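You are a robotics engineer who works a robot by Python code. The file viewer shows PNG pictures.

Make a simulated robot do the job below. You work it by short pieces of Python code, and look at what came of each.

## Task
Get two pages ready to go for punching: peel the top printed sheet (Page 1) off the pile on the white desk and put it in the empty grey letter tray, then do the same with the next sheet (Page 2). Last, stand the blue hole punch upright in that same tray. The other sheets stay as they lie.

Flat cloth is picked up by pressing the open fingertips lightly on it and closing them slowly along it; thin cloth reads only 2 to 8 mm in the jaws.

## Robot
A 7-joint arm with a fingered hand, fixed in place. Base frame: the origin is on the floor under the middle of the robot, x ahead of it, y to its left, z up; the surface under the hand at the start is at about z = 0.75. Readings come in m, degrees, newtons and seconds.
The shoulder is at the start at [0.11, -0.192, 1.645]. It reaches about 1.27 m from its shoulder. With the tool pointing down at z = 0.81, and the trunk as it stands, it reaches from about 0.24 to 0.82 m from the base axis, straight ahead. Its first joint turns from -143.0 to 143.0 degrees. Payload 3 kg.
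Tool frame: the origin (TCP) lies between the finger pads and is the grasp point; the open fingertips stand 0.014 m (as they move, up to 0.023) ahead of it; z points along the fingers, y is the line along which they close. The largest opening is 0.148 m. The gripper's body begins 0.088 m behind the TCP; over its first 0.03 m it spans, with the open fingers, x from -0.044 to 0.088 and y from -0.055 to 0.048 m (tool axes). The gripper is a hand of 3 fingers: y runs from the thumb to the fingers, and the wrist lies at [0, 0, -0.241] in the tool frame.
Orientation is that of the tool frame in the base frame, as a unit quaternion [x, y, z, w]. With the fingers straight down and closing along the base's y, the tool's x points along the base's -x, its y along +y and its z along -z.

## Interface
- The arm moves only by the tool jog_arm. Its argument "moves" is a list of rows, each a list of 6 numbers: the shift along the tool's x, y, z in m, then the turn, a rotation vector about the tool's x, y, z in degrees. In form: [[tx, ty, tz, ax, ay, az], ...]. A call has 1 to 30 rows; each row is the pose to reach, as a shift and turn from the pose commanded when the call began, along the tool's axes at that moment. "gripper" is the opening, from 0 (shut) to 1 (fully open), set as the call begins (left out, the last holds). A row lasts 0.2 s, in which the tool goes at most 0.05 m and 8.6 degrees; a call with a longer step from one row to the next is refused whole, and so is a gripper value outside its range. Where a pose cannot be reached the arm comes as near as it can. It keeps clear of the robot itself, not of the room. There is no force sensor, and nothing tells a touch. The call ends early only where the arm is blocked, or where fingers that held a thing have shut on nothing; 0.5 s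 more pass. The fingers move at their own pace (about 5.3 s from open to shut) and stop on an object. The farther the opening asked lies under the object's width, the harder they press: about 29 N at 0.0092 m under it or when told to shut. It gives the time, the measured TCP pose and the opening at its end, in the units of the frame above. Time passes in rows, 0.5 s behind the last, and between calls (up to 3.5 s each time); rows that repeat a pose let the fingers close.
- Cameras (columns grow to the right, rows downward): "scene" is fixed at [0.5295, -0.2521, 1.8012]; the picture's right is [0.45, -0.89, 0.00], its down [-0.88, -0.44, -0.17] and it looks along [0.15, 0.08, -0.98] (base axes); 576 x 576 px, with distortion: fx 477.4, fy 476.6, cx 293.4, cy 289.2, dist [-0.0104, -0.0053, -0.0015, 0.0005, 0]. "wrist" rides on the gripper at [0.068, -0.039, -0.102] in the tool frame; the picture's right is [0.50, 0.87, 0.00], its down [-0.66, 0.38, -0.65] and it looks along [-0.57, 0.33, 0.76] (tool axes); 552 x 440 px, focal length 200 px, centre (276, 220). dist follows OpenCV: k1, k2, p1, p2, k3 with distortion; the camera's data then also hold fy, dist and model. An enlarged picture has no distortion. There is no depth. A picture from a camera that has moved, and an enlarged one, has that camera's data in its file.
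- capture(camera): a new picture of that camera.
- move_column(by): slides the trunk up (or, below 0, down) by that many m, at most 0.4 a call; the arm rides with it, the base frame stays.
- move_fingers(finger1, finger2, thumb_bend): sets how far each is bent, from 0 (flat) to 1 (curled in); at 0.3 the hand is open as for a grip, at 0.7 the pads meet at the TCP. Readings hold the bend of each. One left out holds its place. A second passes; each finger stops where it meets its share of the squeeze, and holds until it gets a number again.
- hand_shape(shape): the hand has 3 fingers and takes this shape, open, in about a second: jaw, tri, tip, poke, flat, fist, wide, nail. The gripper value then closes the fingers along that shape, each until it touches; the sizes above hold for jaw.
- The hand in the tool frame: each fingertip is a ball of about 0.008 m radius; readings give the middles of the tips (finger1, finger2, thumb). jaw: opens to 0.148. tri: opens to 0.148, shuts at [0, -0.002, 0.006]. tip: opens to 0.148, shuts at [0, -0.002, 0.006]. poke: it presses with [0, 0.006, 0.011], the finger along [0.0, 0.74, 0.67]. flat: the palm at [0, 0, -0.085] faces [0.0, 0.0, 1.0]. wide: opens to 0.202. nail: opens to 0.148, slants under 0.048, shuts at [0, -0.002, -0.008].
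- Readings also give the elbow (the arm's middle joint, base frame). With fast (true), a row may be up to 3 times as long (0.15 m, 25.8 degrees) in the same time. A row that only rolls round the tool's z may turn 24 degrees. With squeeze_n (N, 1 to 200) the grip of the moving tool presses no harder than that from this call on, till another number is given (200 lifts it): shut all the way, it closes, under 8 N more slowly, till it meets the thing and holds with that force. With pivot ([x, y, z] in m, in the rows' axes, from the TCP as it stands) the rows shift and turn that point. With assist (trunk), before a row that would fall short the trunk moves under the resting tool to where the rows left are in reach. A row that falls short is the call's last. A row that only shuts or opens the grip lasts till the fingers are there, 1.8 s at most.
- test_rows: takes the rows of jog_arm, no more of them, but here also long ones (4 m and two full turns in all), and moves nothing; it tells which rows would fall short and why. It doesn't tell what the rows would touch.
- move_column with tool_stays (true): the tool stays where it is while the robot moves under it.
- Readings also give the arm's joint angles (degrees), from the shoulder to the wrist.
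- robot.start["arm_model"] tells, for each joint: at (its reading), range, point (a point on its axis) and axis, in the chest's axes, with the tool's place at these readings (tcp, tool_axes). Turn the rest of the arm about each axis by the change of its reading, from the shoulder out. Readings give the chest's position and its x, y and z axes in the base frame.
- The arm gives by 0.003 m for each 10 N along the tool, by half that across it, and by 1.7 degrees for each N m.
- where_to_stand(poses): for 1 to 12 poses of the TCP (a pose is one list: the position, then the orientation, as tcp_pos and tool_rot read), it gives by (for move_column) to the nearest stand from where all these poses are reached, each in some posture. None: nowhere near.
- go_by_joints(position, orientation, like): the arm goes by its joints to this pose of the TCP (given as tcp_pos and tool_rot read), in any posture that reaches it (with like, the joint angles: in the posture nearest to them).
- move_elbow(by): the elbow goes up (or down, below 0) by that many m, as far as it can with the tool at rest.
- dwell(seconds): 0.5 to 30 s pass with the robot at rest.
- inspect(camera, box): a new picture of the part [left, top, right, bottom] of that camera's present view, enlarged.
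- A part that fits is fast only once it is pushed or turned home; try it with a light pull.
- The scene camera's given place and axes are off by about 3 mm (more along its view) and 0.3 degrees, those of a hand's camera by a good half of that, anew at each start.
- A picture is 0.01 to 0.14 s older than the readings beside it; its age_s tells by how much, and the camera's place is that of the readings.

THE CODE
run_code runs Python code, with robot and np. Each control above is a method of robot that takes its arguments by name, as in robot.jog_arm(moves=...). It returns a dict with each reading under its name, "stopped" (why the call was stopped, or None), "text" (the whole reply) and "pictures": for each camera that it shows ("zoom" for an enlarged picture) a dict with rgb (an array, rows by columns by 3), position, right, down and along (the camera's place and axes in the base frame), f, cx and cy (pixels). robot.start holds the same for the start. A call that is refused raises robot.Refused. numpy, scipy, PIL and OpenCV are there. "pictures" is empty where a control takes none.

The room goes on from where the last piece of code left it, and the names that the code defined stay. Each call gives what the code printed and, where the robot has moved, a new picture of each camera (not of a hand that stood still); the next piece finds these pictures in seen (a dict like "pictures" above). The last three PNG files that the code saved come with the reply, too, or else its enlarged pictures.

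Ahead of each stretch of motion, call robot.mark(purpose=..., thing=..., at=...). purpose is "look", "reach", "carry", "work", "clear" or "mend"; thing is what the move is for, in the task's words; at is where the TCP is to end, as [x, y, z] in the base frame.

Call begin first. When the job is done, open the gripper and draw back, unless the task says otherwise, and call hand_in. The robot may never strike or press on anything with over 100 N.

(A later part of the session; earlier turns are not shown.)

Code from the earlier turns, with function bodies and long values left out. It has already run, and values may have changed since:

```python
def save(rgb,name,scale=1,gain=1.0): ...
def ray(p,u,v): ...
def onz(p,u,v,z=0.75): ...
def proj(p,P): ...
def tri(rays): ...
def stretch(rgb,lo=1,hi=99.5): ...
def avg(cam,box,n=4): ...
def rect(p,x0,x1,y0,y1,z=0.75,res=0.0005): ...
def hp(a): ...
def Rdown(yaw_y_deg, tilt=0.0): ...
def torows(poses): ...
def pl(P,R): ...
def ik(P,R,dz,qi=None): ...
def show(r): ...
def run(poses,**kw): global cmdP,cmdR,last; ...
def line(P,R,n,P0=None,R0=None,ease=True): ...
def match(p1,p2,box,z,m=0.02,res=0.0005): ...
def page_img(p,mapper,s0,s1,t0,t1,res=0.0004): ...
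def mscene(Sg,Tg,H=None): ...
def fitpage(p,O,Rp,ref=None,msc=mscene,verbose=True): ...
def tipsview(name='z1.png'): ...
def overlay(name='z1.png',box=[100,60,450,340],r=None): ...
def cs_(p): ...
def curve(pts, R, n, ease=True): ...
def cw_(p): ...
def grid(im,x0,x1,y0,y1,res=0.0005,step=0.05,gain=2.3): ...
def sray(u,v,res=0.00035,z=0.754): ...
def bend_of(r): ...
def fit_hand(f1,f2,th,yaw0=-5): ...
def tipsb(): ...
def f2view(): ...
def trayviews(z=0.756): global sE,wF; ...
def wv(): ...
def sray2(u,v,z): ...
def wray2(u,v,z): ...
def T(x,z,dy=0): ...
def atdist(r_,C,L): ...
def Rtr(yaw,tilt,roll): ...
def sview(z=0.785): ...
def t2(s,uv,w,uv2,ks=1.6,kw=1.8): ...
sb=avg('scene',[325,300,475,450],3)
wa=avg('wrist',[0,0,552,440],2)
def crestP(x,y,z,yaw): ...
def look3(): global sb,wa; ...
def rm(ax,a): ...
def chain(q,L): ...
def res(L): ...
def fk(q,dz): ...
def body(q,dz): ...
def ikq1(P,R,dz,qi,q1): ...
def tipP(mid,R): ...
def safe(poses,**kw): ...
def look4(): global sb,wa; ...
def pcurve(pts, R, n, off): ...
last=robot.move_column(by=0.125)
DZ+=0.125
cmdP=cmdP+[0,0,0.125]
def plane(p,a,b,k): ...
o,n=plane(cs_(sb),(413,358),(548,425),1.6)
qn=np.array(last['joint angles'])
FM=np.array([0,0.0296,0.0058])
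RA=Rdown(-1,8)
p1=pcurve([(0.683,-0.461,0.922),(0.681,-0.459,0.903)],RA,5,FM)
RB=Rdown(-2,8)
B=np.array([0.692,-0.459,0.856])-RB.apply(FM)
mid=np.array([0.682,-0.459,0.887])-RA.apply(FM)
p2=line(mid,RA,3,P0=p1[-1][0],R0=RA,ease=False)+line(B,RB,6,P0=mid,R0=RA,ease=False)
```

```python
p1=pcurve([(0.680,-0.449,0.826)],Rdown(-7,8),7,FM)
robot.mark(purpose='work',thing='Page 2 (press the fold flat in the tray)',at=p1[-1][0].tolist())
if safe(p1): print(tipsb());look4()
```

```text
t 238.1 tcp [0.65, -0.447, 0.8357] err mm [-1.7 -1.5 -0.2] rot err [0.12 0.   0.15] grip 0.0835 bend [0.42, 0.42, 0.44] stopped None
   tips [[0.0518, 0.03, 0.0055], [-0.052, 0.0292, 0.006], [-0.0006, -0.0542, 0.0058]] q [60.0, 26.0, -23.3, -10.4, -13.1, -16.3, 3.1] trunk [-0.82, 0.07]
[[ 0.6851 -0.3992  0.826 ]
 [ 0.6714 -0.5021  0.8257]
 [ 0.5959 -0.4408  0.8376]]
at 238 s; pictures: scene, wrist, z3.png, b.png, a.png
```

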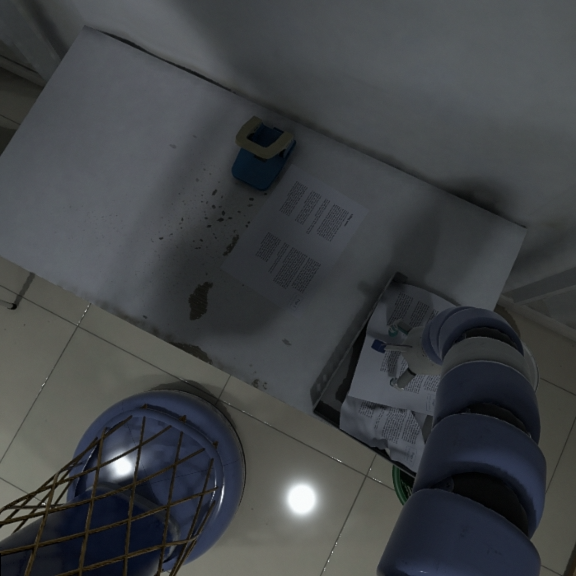

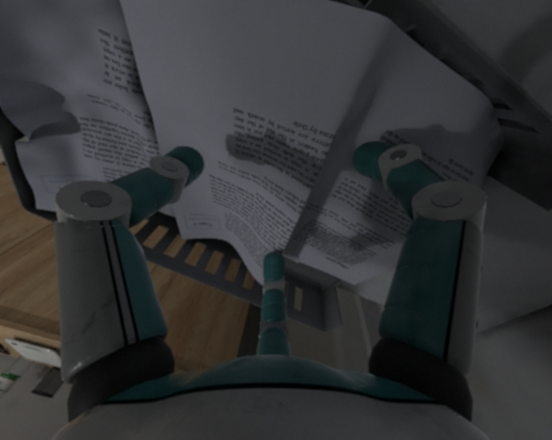

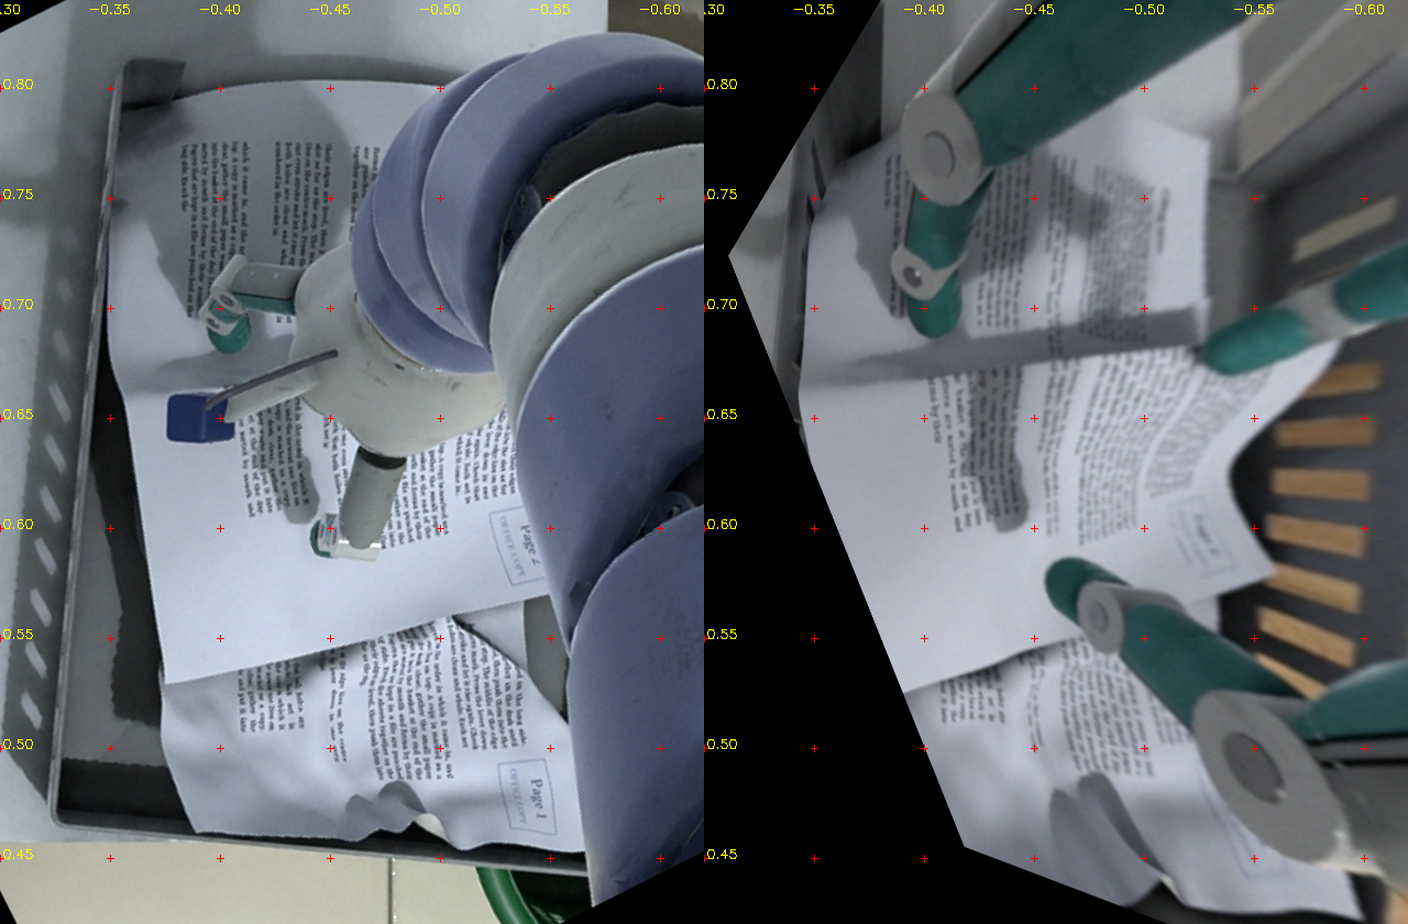

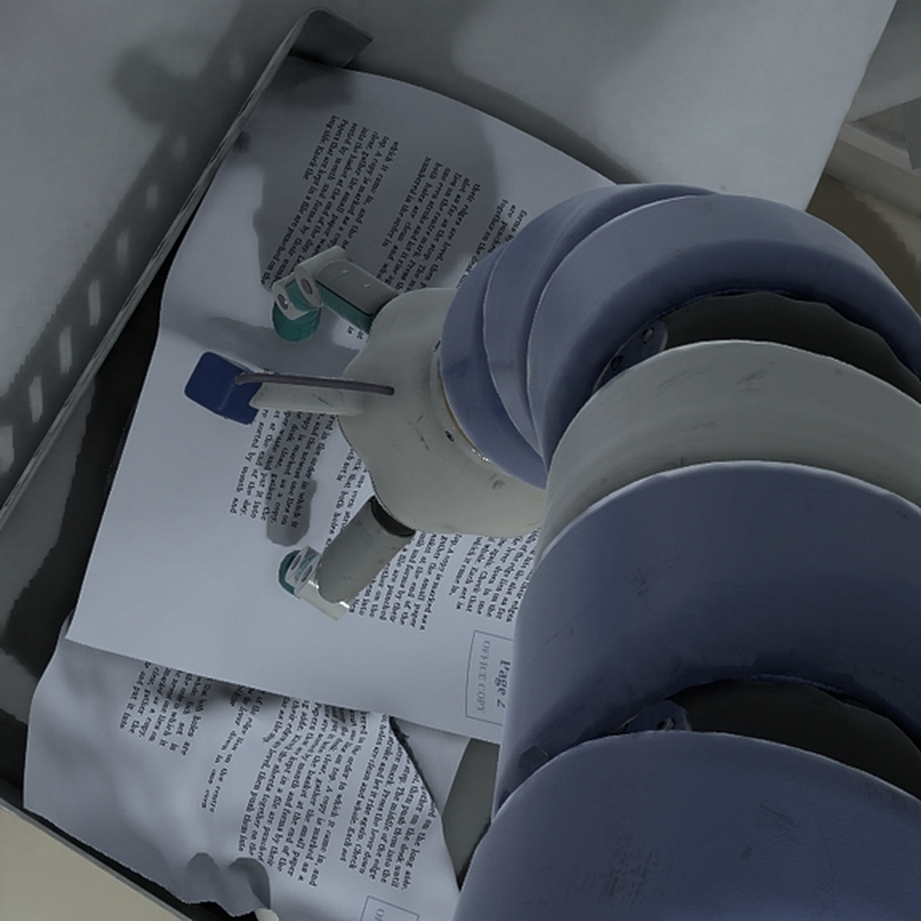

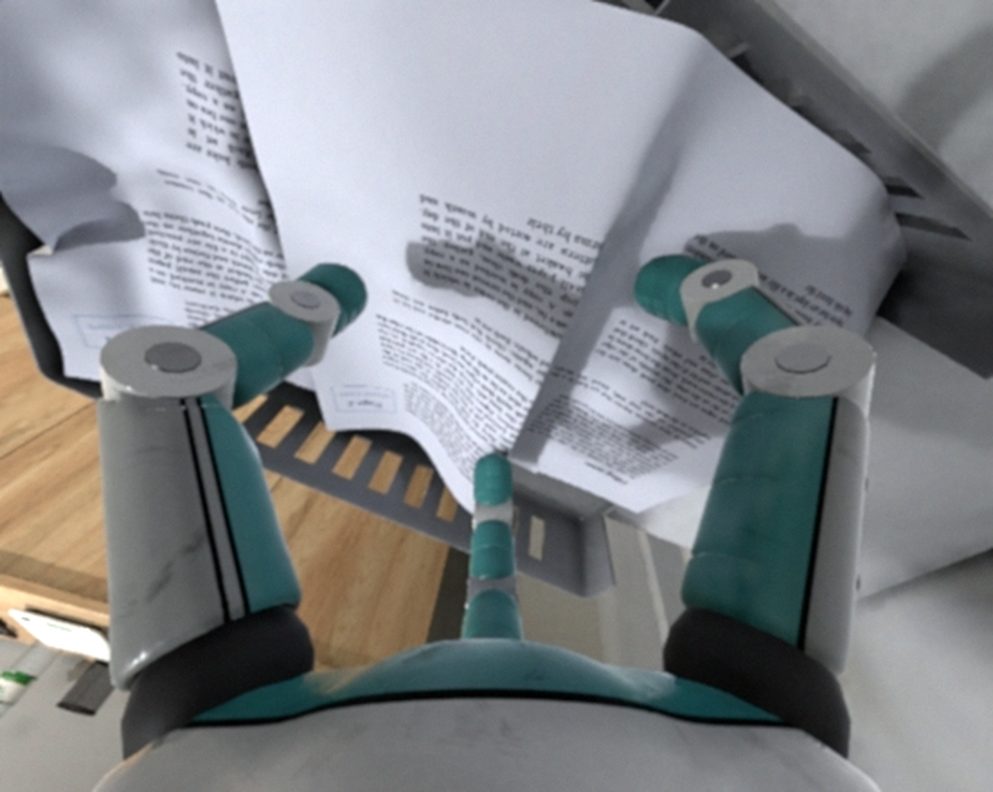

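```python
print('month and',t2(sb,(232,517),wa,(421,198)))
print('L crest',t2(sb,(160,335),wa,(695,32)))
print('punched in',t2(sb,(265,285),wa,(690,242)))
print('P1 into',t2(sb,(121,731),wa,(179,55)))
ps=avg('scene',[305,355,455,505],5);save(ps['rgb'],'a.png',1.8,1.9)
pw=avg('wrist',[0,60,300,300],5);save(pw['rgb'],'b.png',1.8,2.8)
pw2=avg('wrist',[170,170,395,350],5);save(pw2['rgb'],'c.png',1.8,2.8)
```

```text
month and (array([ 0.602, -0.413,  0.804]), array([0.0004, 0.0004]))
L crest (array([ 0.652, -0.353,  0.833]), array([0.0005, 0.0005]))
punched in (array([ 0.696, -0.388,  0.792]), array([0.0003, 0.0003]))
P1 into (array([ 0.506, -0.411,  0.783]), array([0.0009, 0.0009]))
at 238 s; pictures: a.png, b.png, c.png
```

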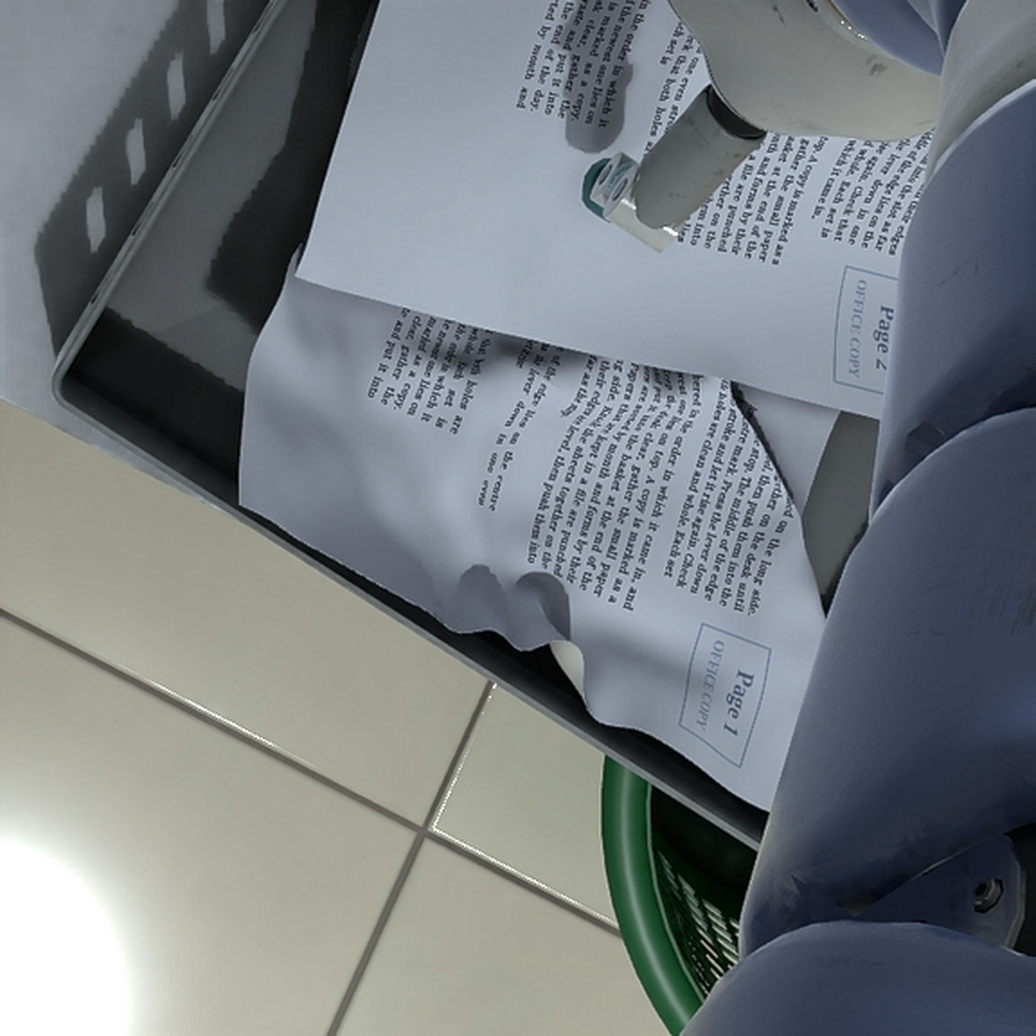

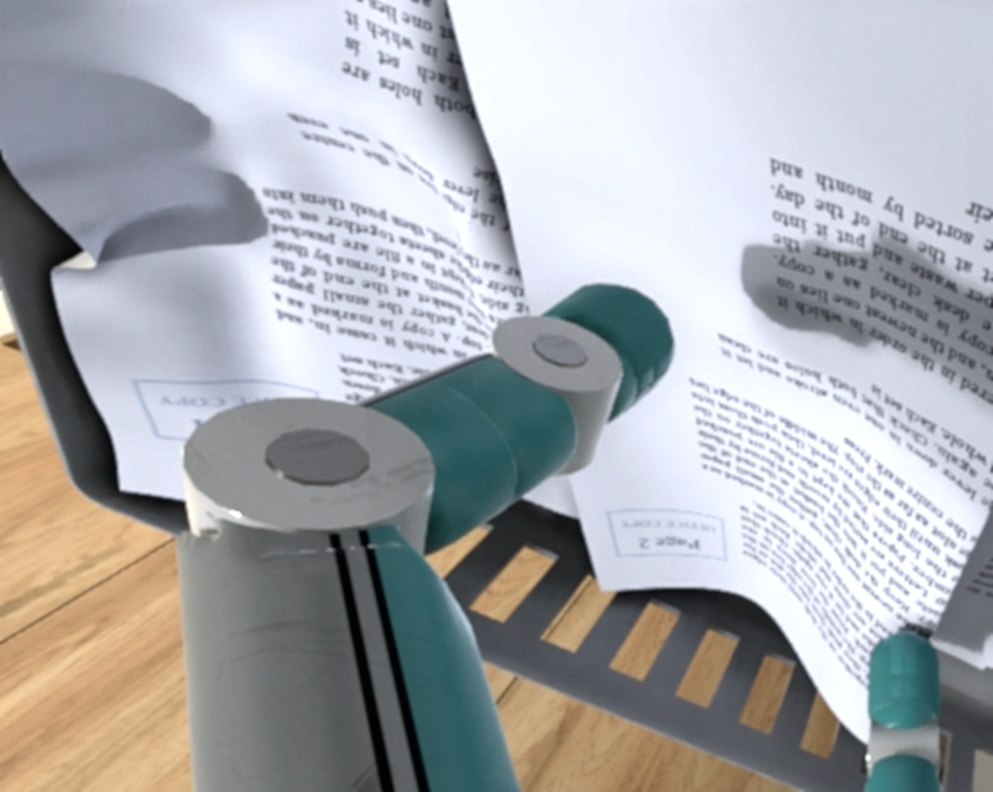

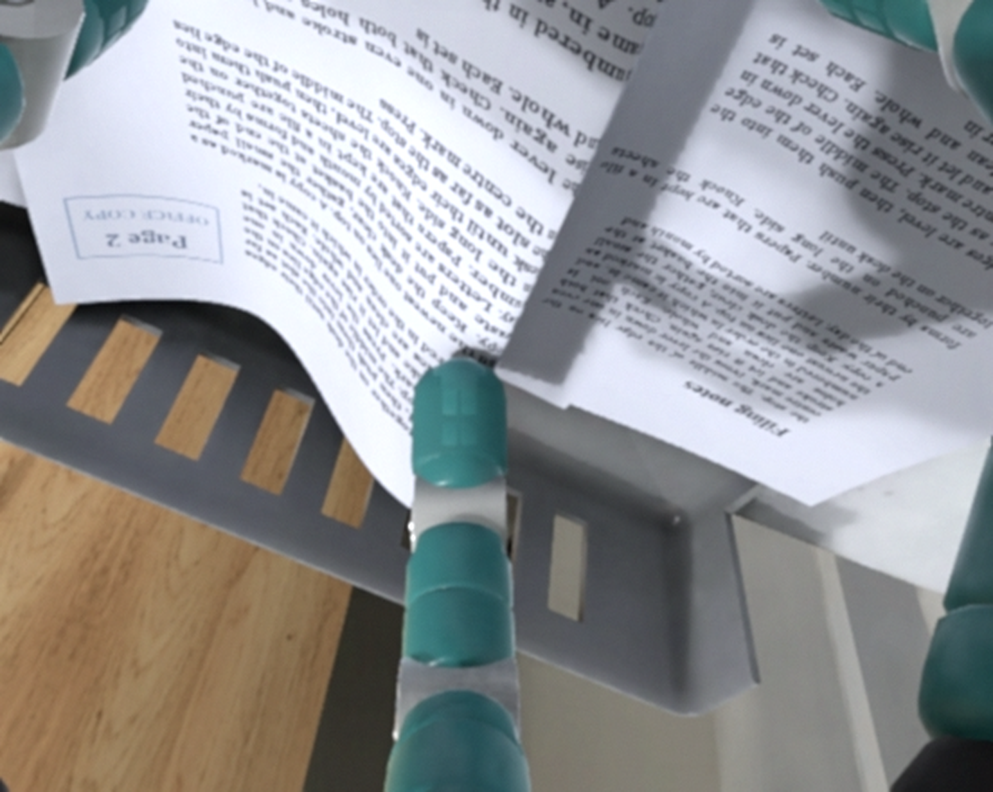

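```python
p1=pcurve([(0.678,-0.447,0.800)],Rdown(-8,8),7,FM)
robot.mark(purpose='work',thing='Page 2 (press the fold flat in the tray)',at=p1[-1][0].tolist())
def look5():
    global sb,wa
    trayviews(0.775)
    sb=avg('scene',[305,265,515,475],3);save(sb['rgb'],'b.png',1.7,1.7)
    wa=avg('wrist',[0,0,552,440],2);save(wa['rgb'],'a.png',1.8,2.5)
if safe(p1): print(tipsb());look5()
```

```text
t 241.0 tcp [0.6484, -0.4453, 0.8094] err mm [-1.4 -2.3 -0.5] rot err [ 0.1  -0.39  0.24] grip 0.0835 bend [0.42, 0.42, 0.44] stopped None
   tips [[0.0518, 0.03, 0.0055], [-0.052, 0.0292, 0.006], [-0.0006, -0.0542, 0.0058]] q [58.4, 24.1, -21.2, -9.0, -17.5, -16.8, 4.0] trunk [-0.82, 0.07]
[[ 0.6844 -0.3982  0.7994]
 [ 0.6688 -0.5008  0.7997]
 [ 0.5944 -0.4381  0.8113]]
at 241 s; pictures: scene, wrist, z3.png, b.png, a.png
```

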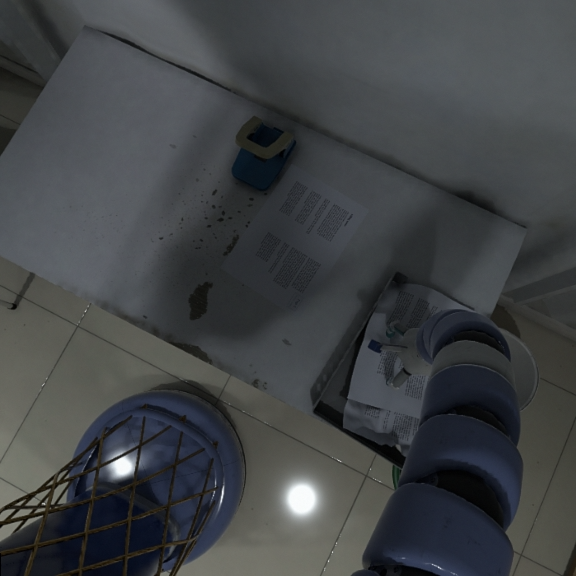

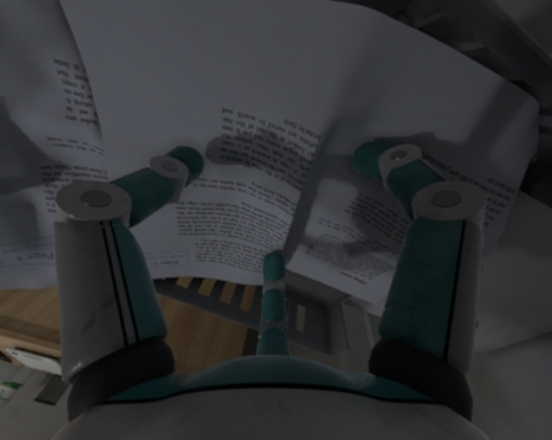

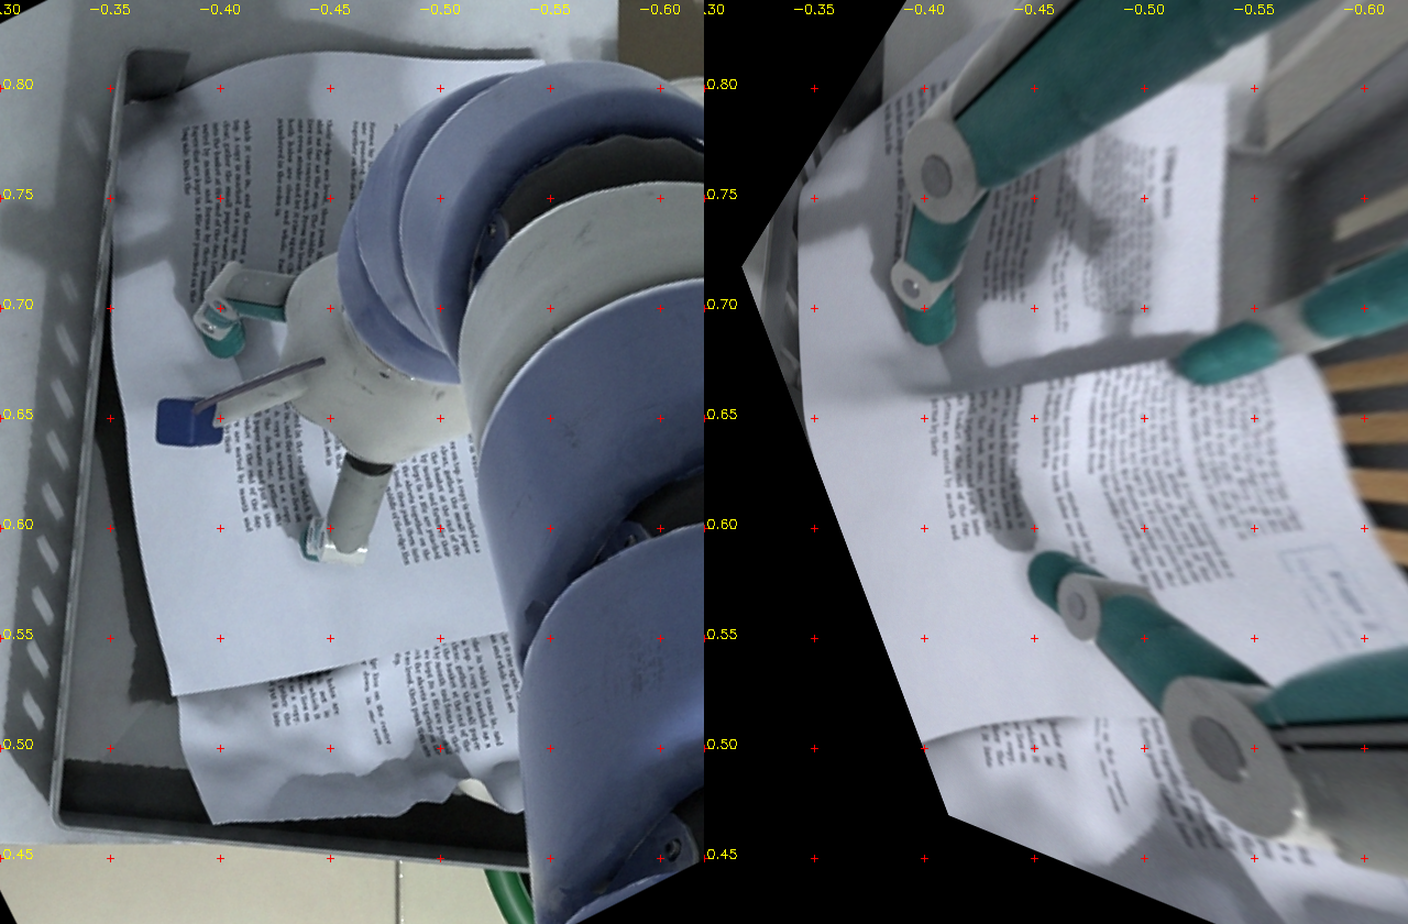

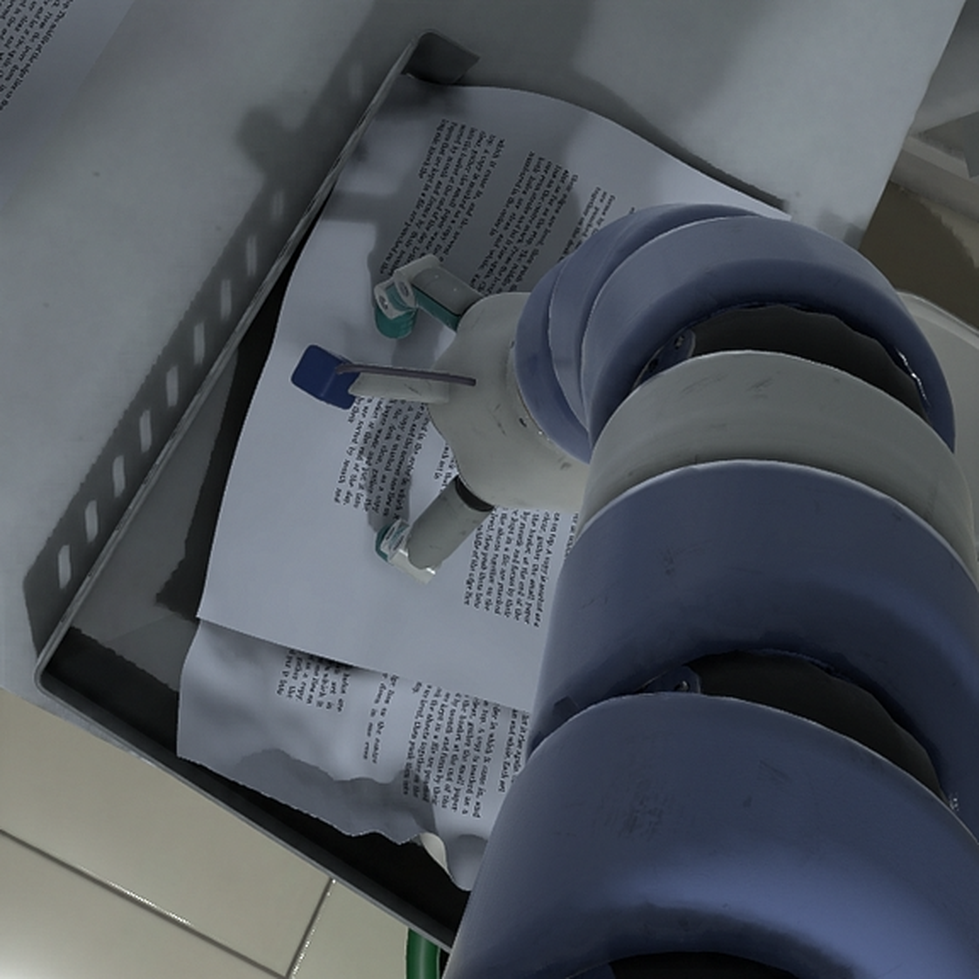

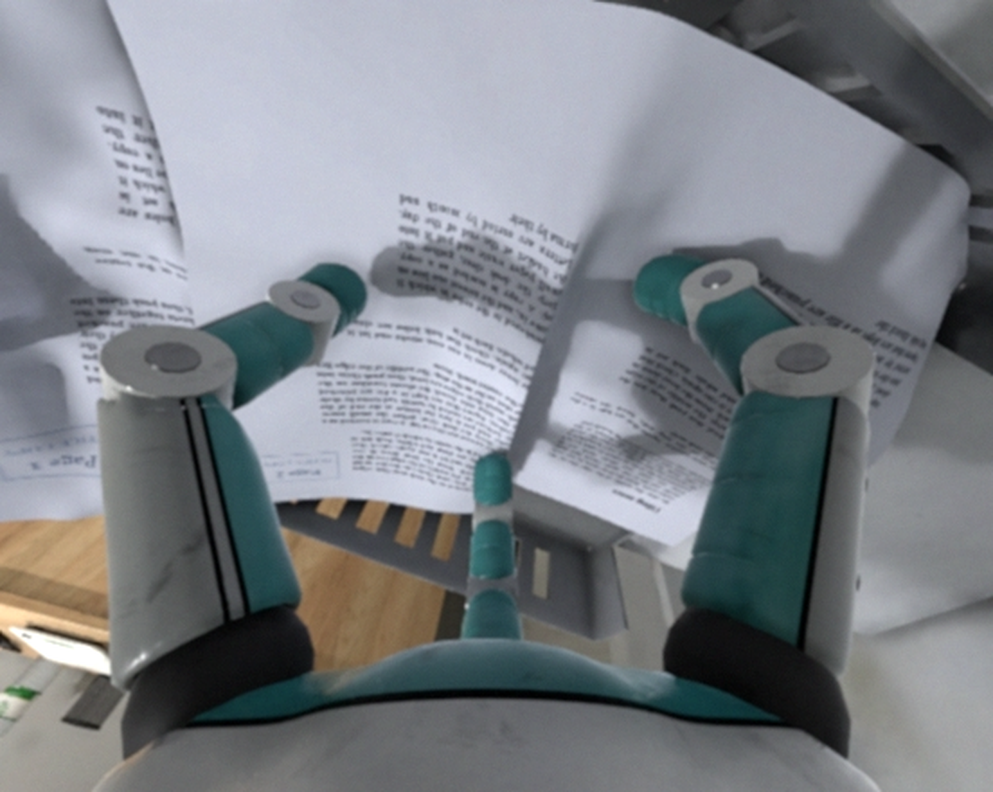

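```python
p1=pcurve([(0.666,-0.447,0.771)],Rdown(-14,14),8,FM)
robot.mark(purpose='work',thing='Page 2 (press the fold flat in the tray)',at=p1[-1][0].tolist())
if safe(p1): print(tipsb());look5()
```

```text
t 243.2 tcp [0.6391, -0.4427, 0.7826] err mm [-0.4 -2.3 -1.2] rot err [ 0.06 -0.05  0.33] grip 0.0836 bend [0.42, 0.42, 0.44] stopped None
   tips [[0.0518, 0.03, 0.0055], [-0.0523, 0.0292, 0.0053], [-0.0006, -0.0542, 0.0058]] q [53.6, 20.3, -16.8, -3.4, -19.1, -22.4, 2.8] trunk [-0.82, 0.07]
[[ 0.6788 -0.3994  0.7699]
 [ 0.6524 -0.5001  0.7705]
 [ 0.5866 -0.4299  0.7901]]
at 244 s; pictures: scene, wrist, z3.png, b.png, a.png
```

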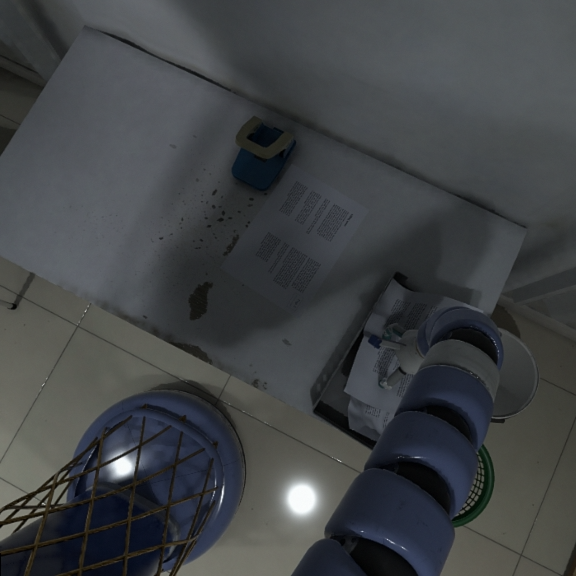

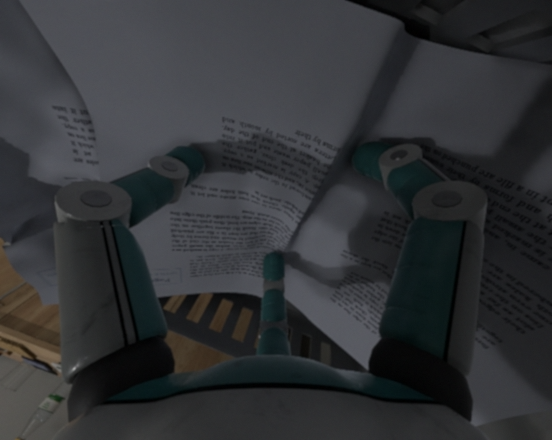

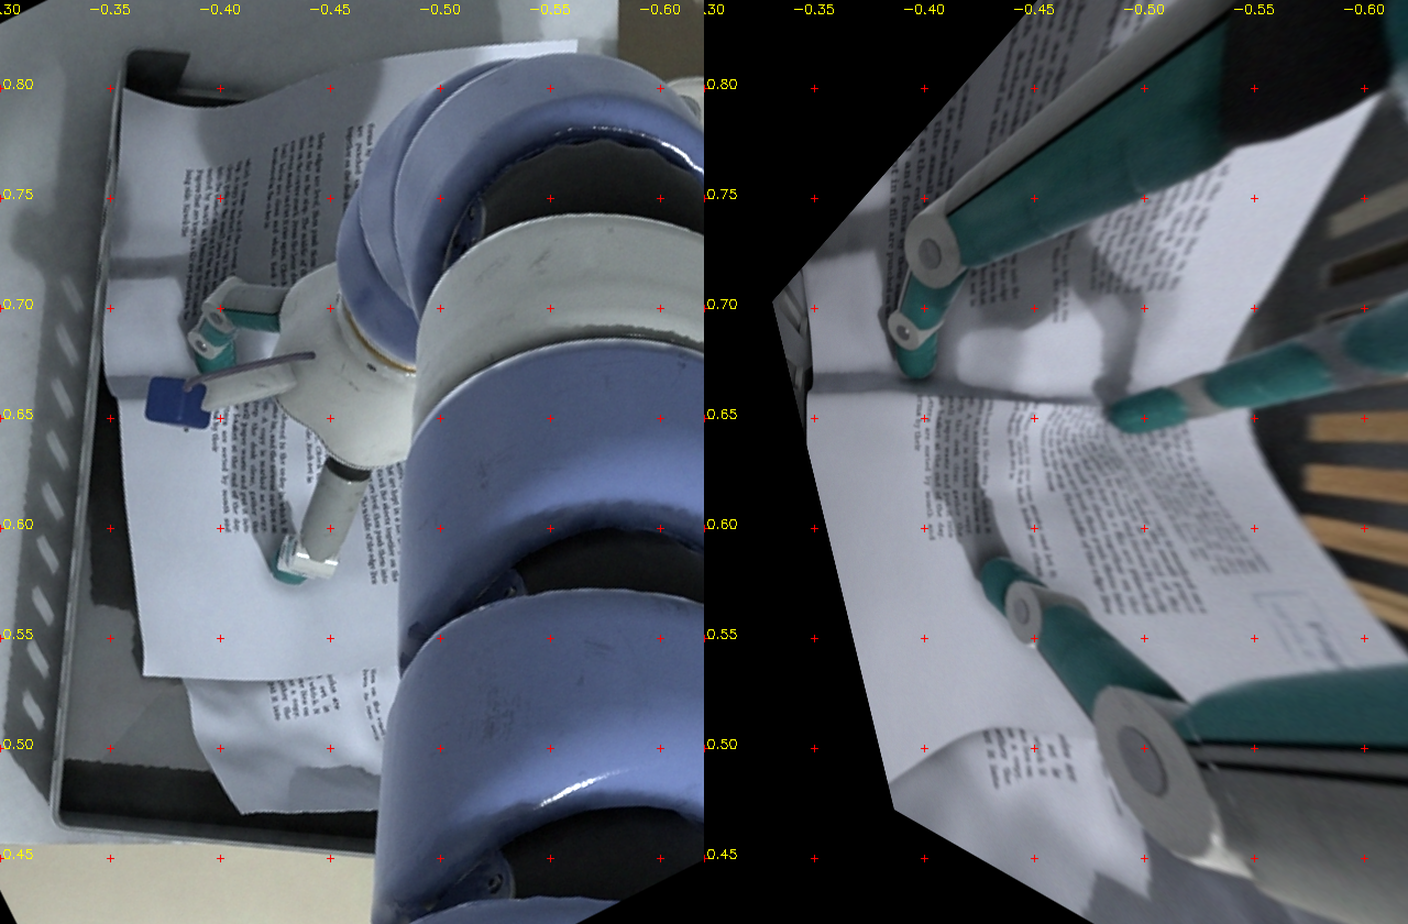

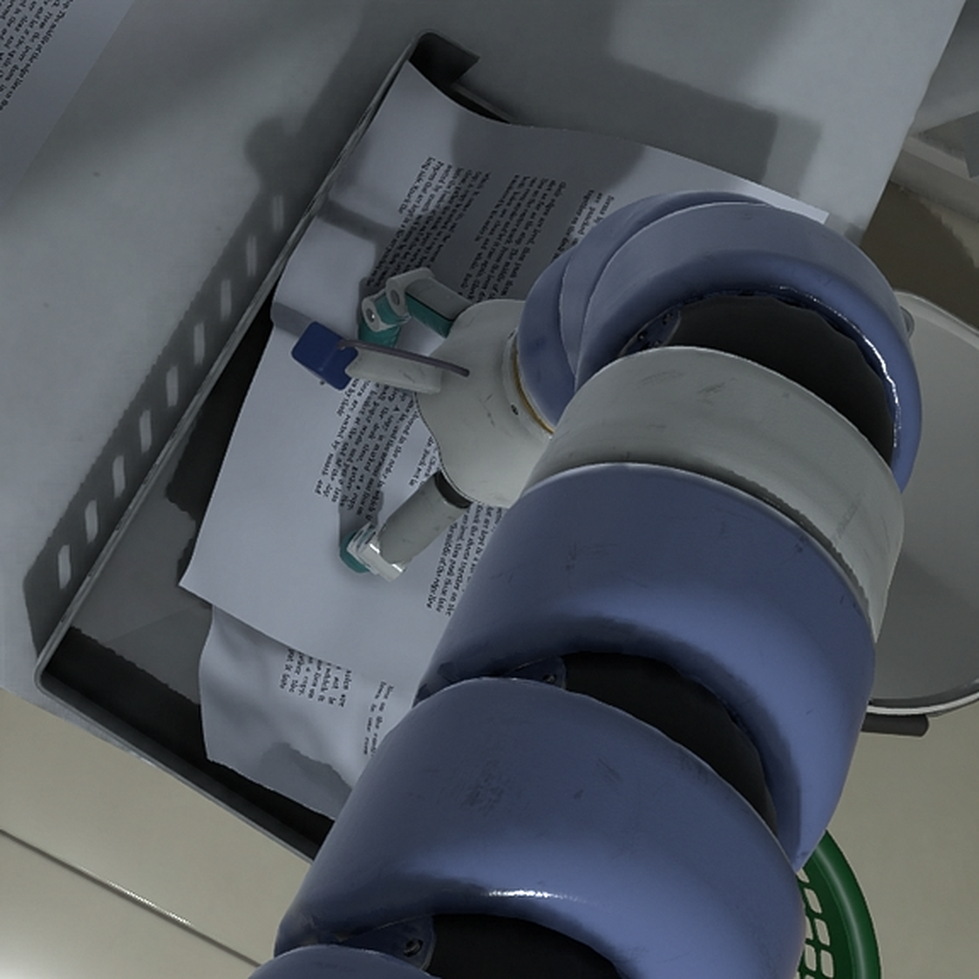

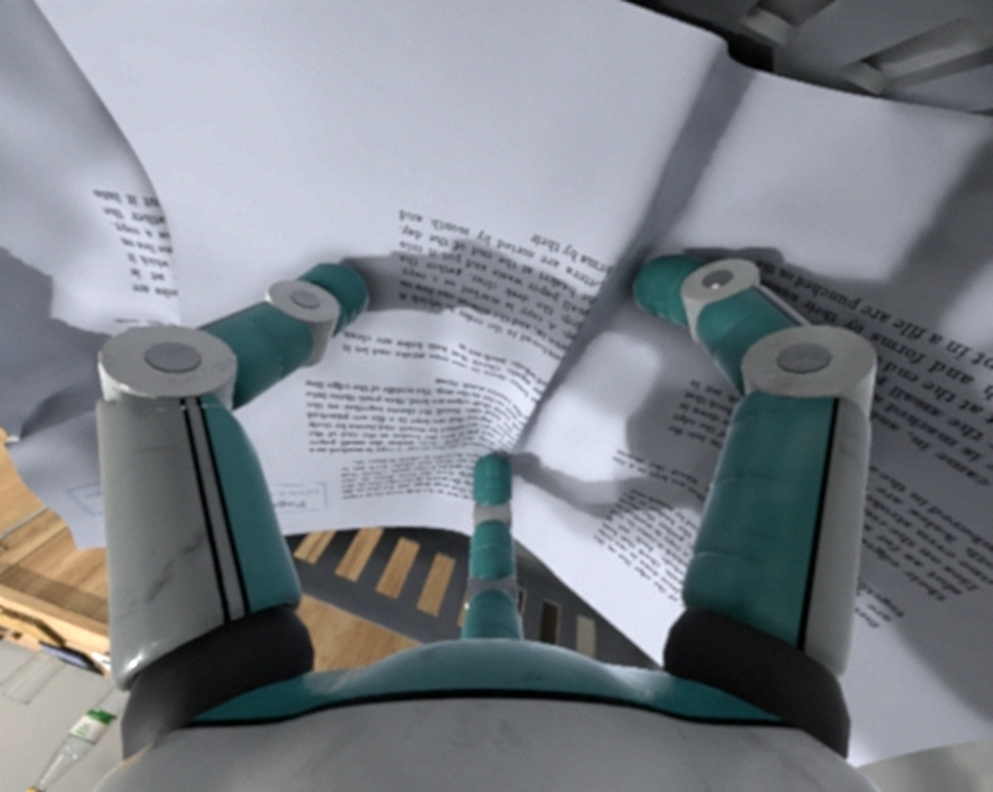

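```python
p1=pcurve([(0.657,-0.453,0.7705)],Rdown(-26,12),10,FM)
robot.mark(purpose='work',thing='Page 1 and Page 2 (square them in the tray)',at=p1[-1][0].tolist())
if safe(p1): print(tipsb());look5()
```

```text
t 246.9 tcp [0.6314, -0.4425, 0.7807] err mm [-0.7 -1.7 -1.6] rot err [-0.12 -0.14  0.15] grip 0.0836 bend [0.42, 0.42, 0.44] stopped None
   tips [[0.0518, 0.03, 0.0055], [-0.0522, 0.0299, 0.0062], [-0.0006, -0.0542, 0.0058]] q [57.4, 21.5, -18.3, -5.9, -16.6, -19.7, 14.5] trunk [-0.82, 0.07]
[[ 0.6795 -0.4084  0.769 ]
 [ 0.6335 -0.5017  0.7686]
 [ 0.5824 -0.4191  0.7862]]
at 247 s; pictures: scene, wrist, z3.png, b.png, a.png
```

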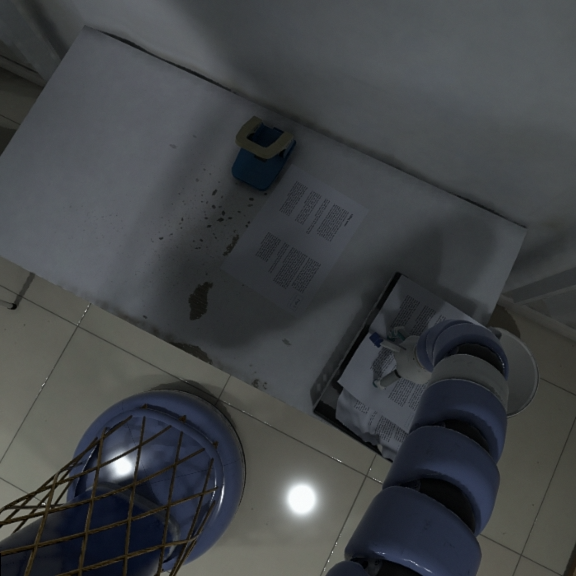

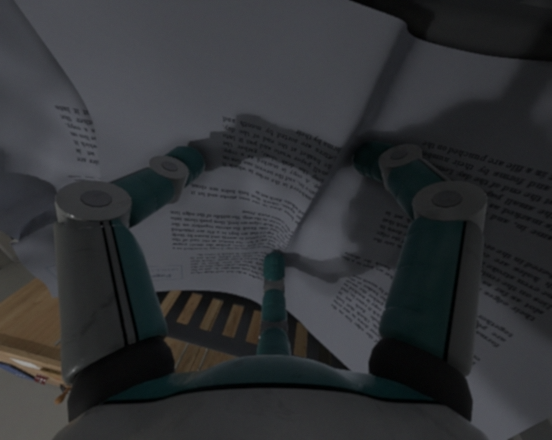

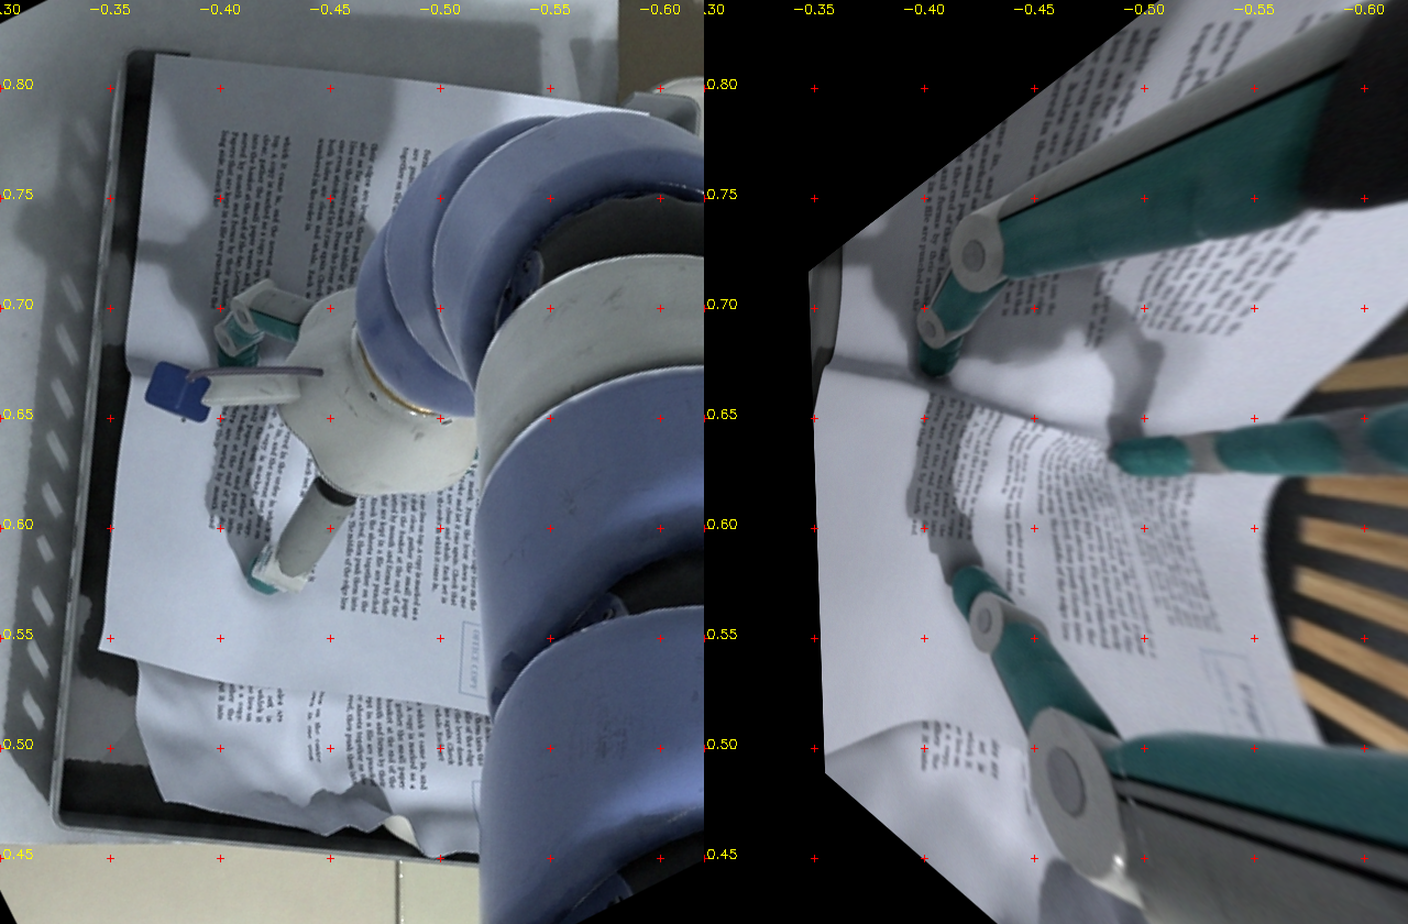

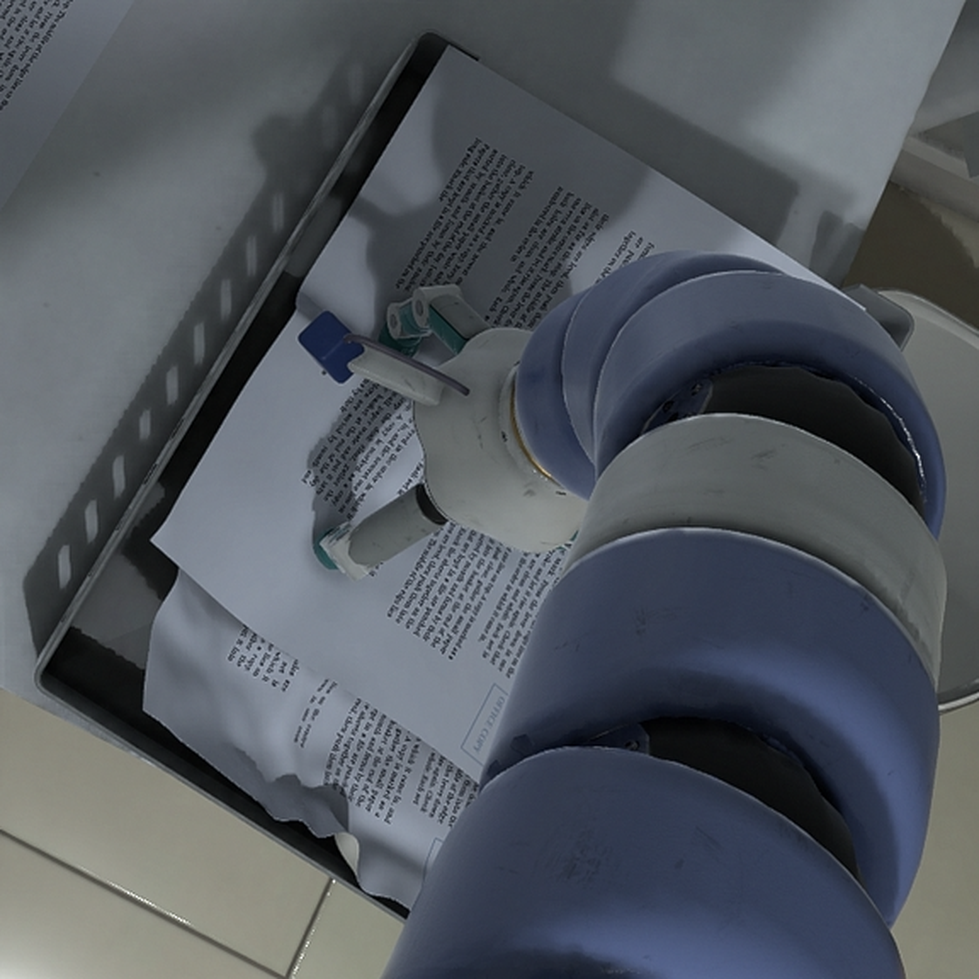

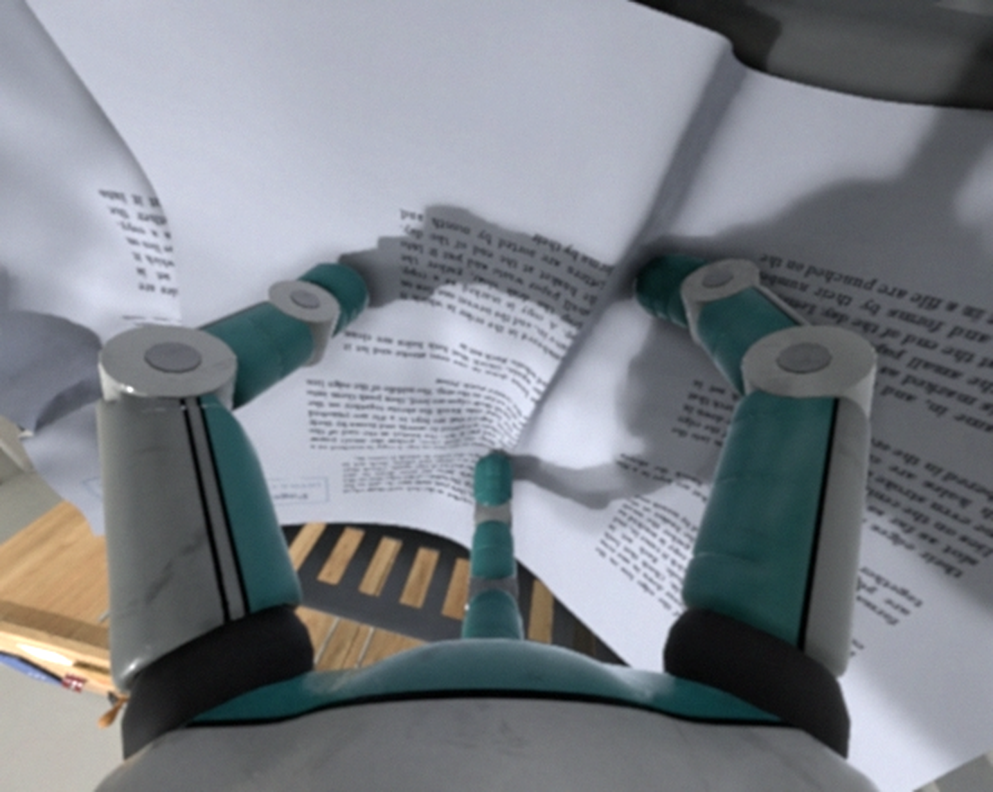

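```python
p1=pcurve([(0.660,-0.454,0.796)],Rtr(-26,-7,0),8,FM)
robot.mark(purpose='work',thing='Page 1 and Page 2 (square them in the tray)',at=p1[-1][0].tolist())
if safe(p1): print(tipsb());look5()
```

```text
t 249.1 tcp [0.6322, -0.4419, 0.7972] err mm [-0.8 -1.1 -0.9] rot err [-0.2  -0.18  0.11] grip 0.0838 bend [0.42, 0.42, 0.44] stopped None
   tips [[0.0518, 0.03, 0.0055], [-0.0522, 0.0299, 0.0062], [0.0001, -0.0553, 0.0057]] q [62.8, 27.2, -26.1, -16.4, -35.8, -5.0, 49.2] trunk [-0.82, 0.07]
[[ 0.6824 -0.4088  0.7954]
 [ 0.6365 -0.5022  0.7949]
 [ 0.5836 -0.418   0.7846]]
at 249 s; pictures: scene, wrist, z3.png, b.png, a.png
```

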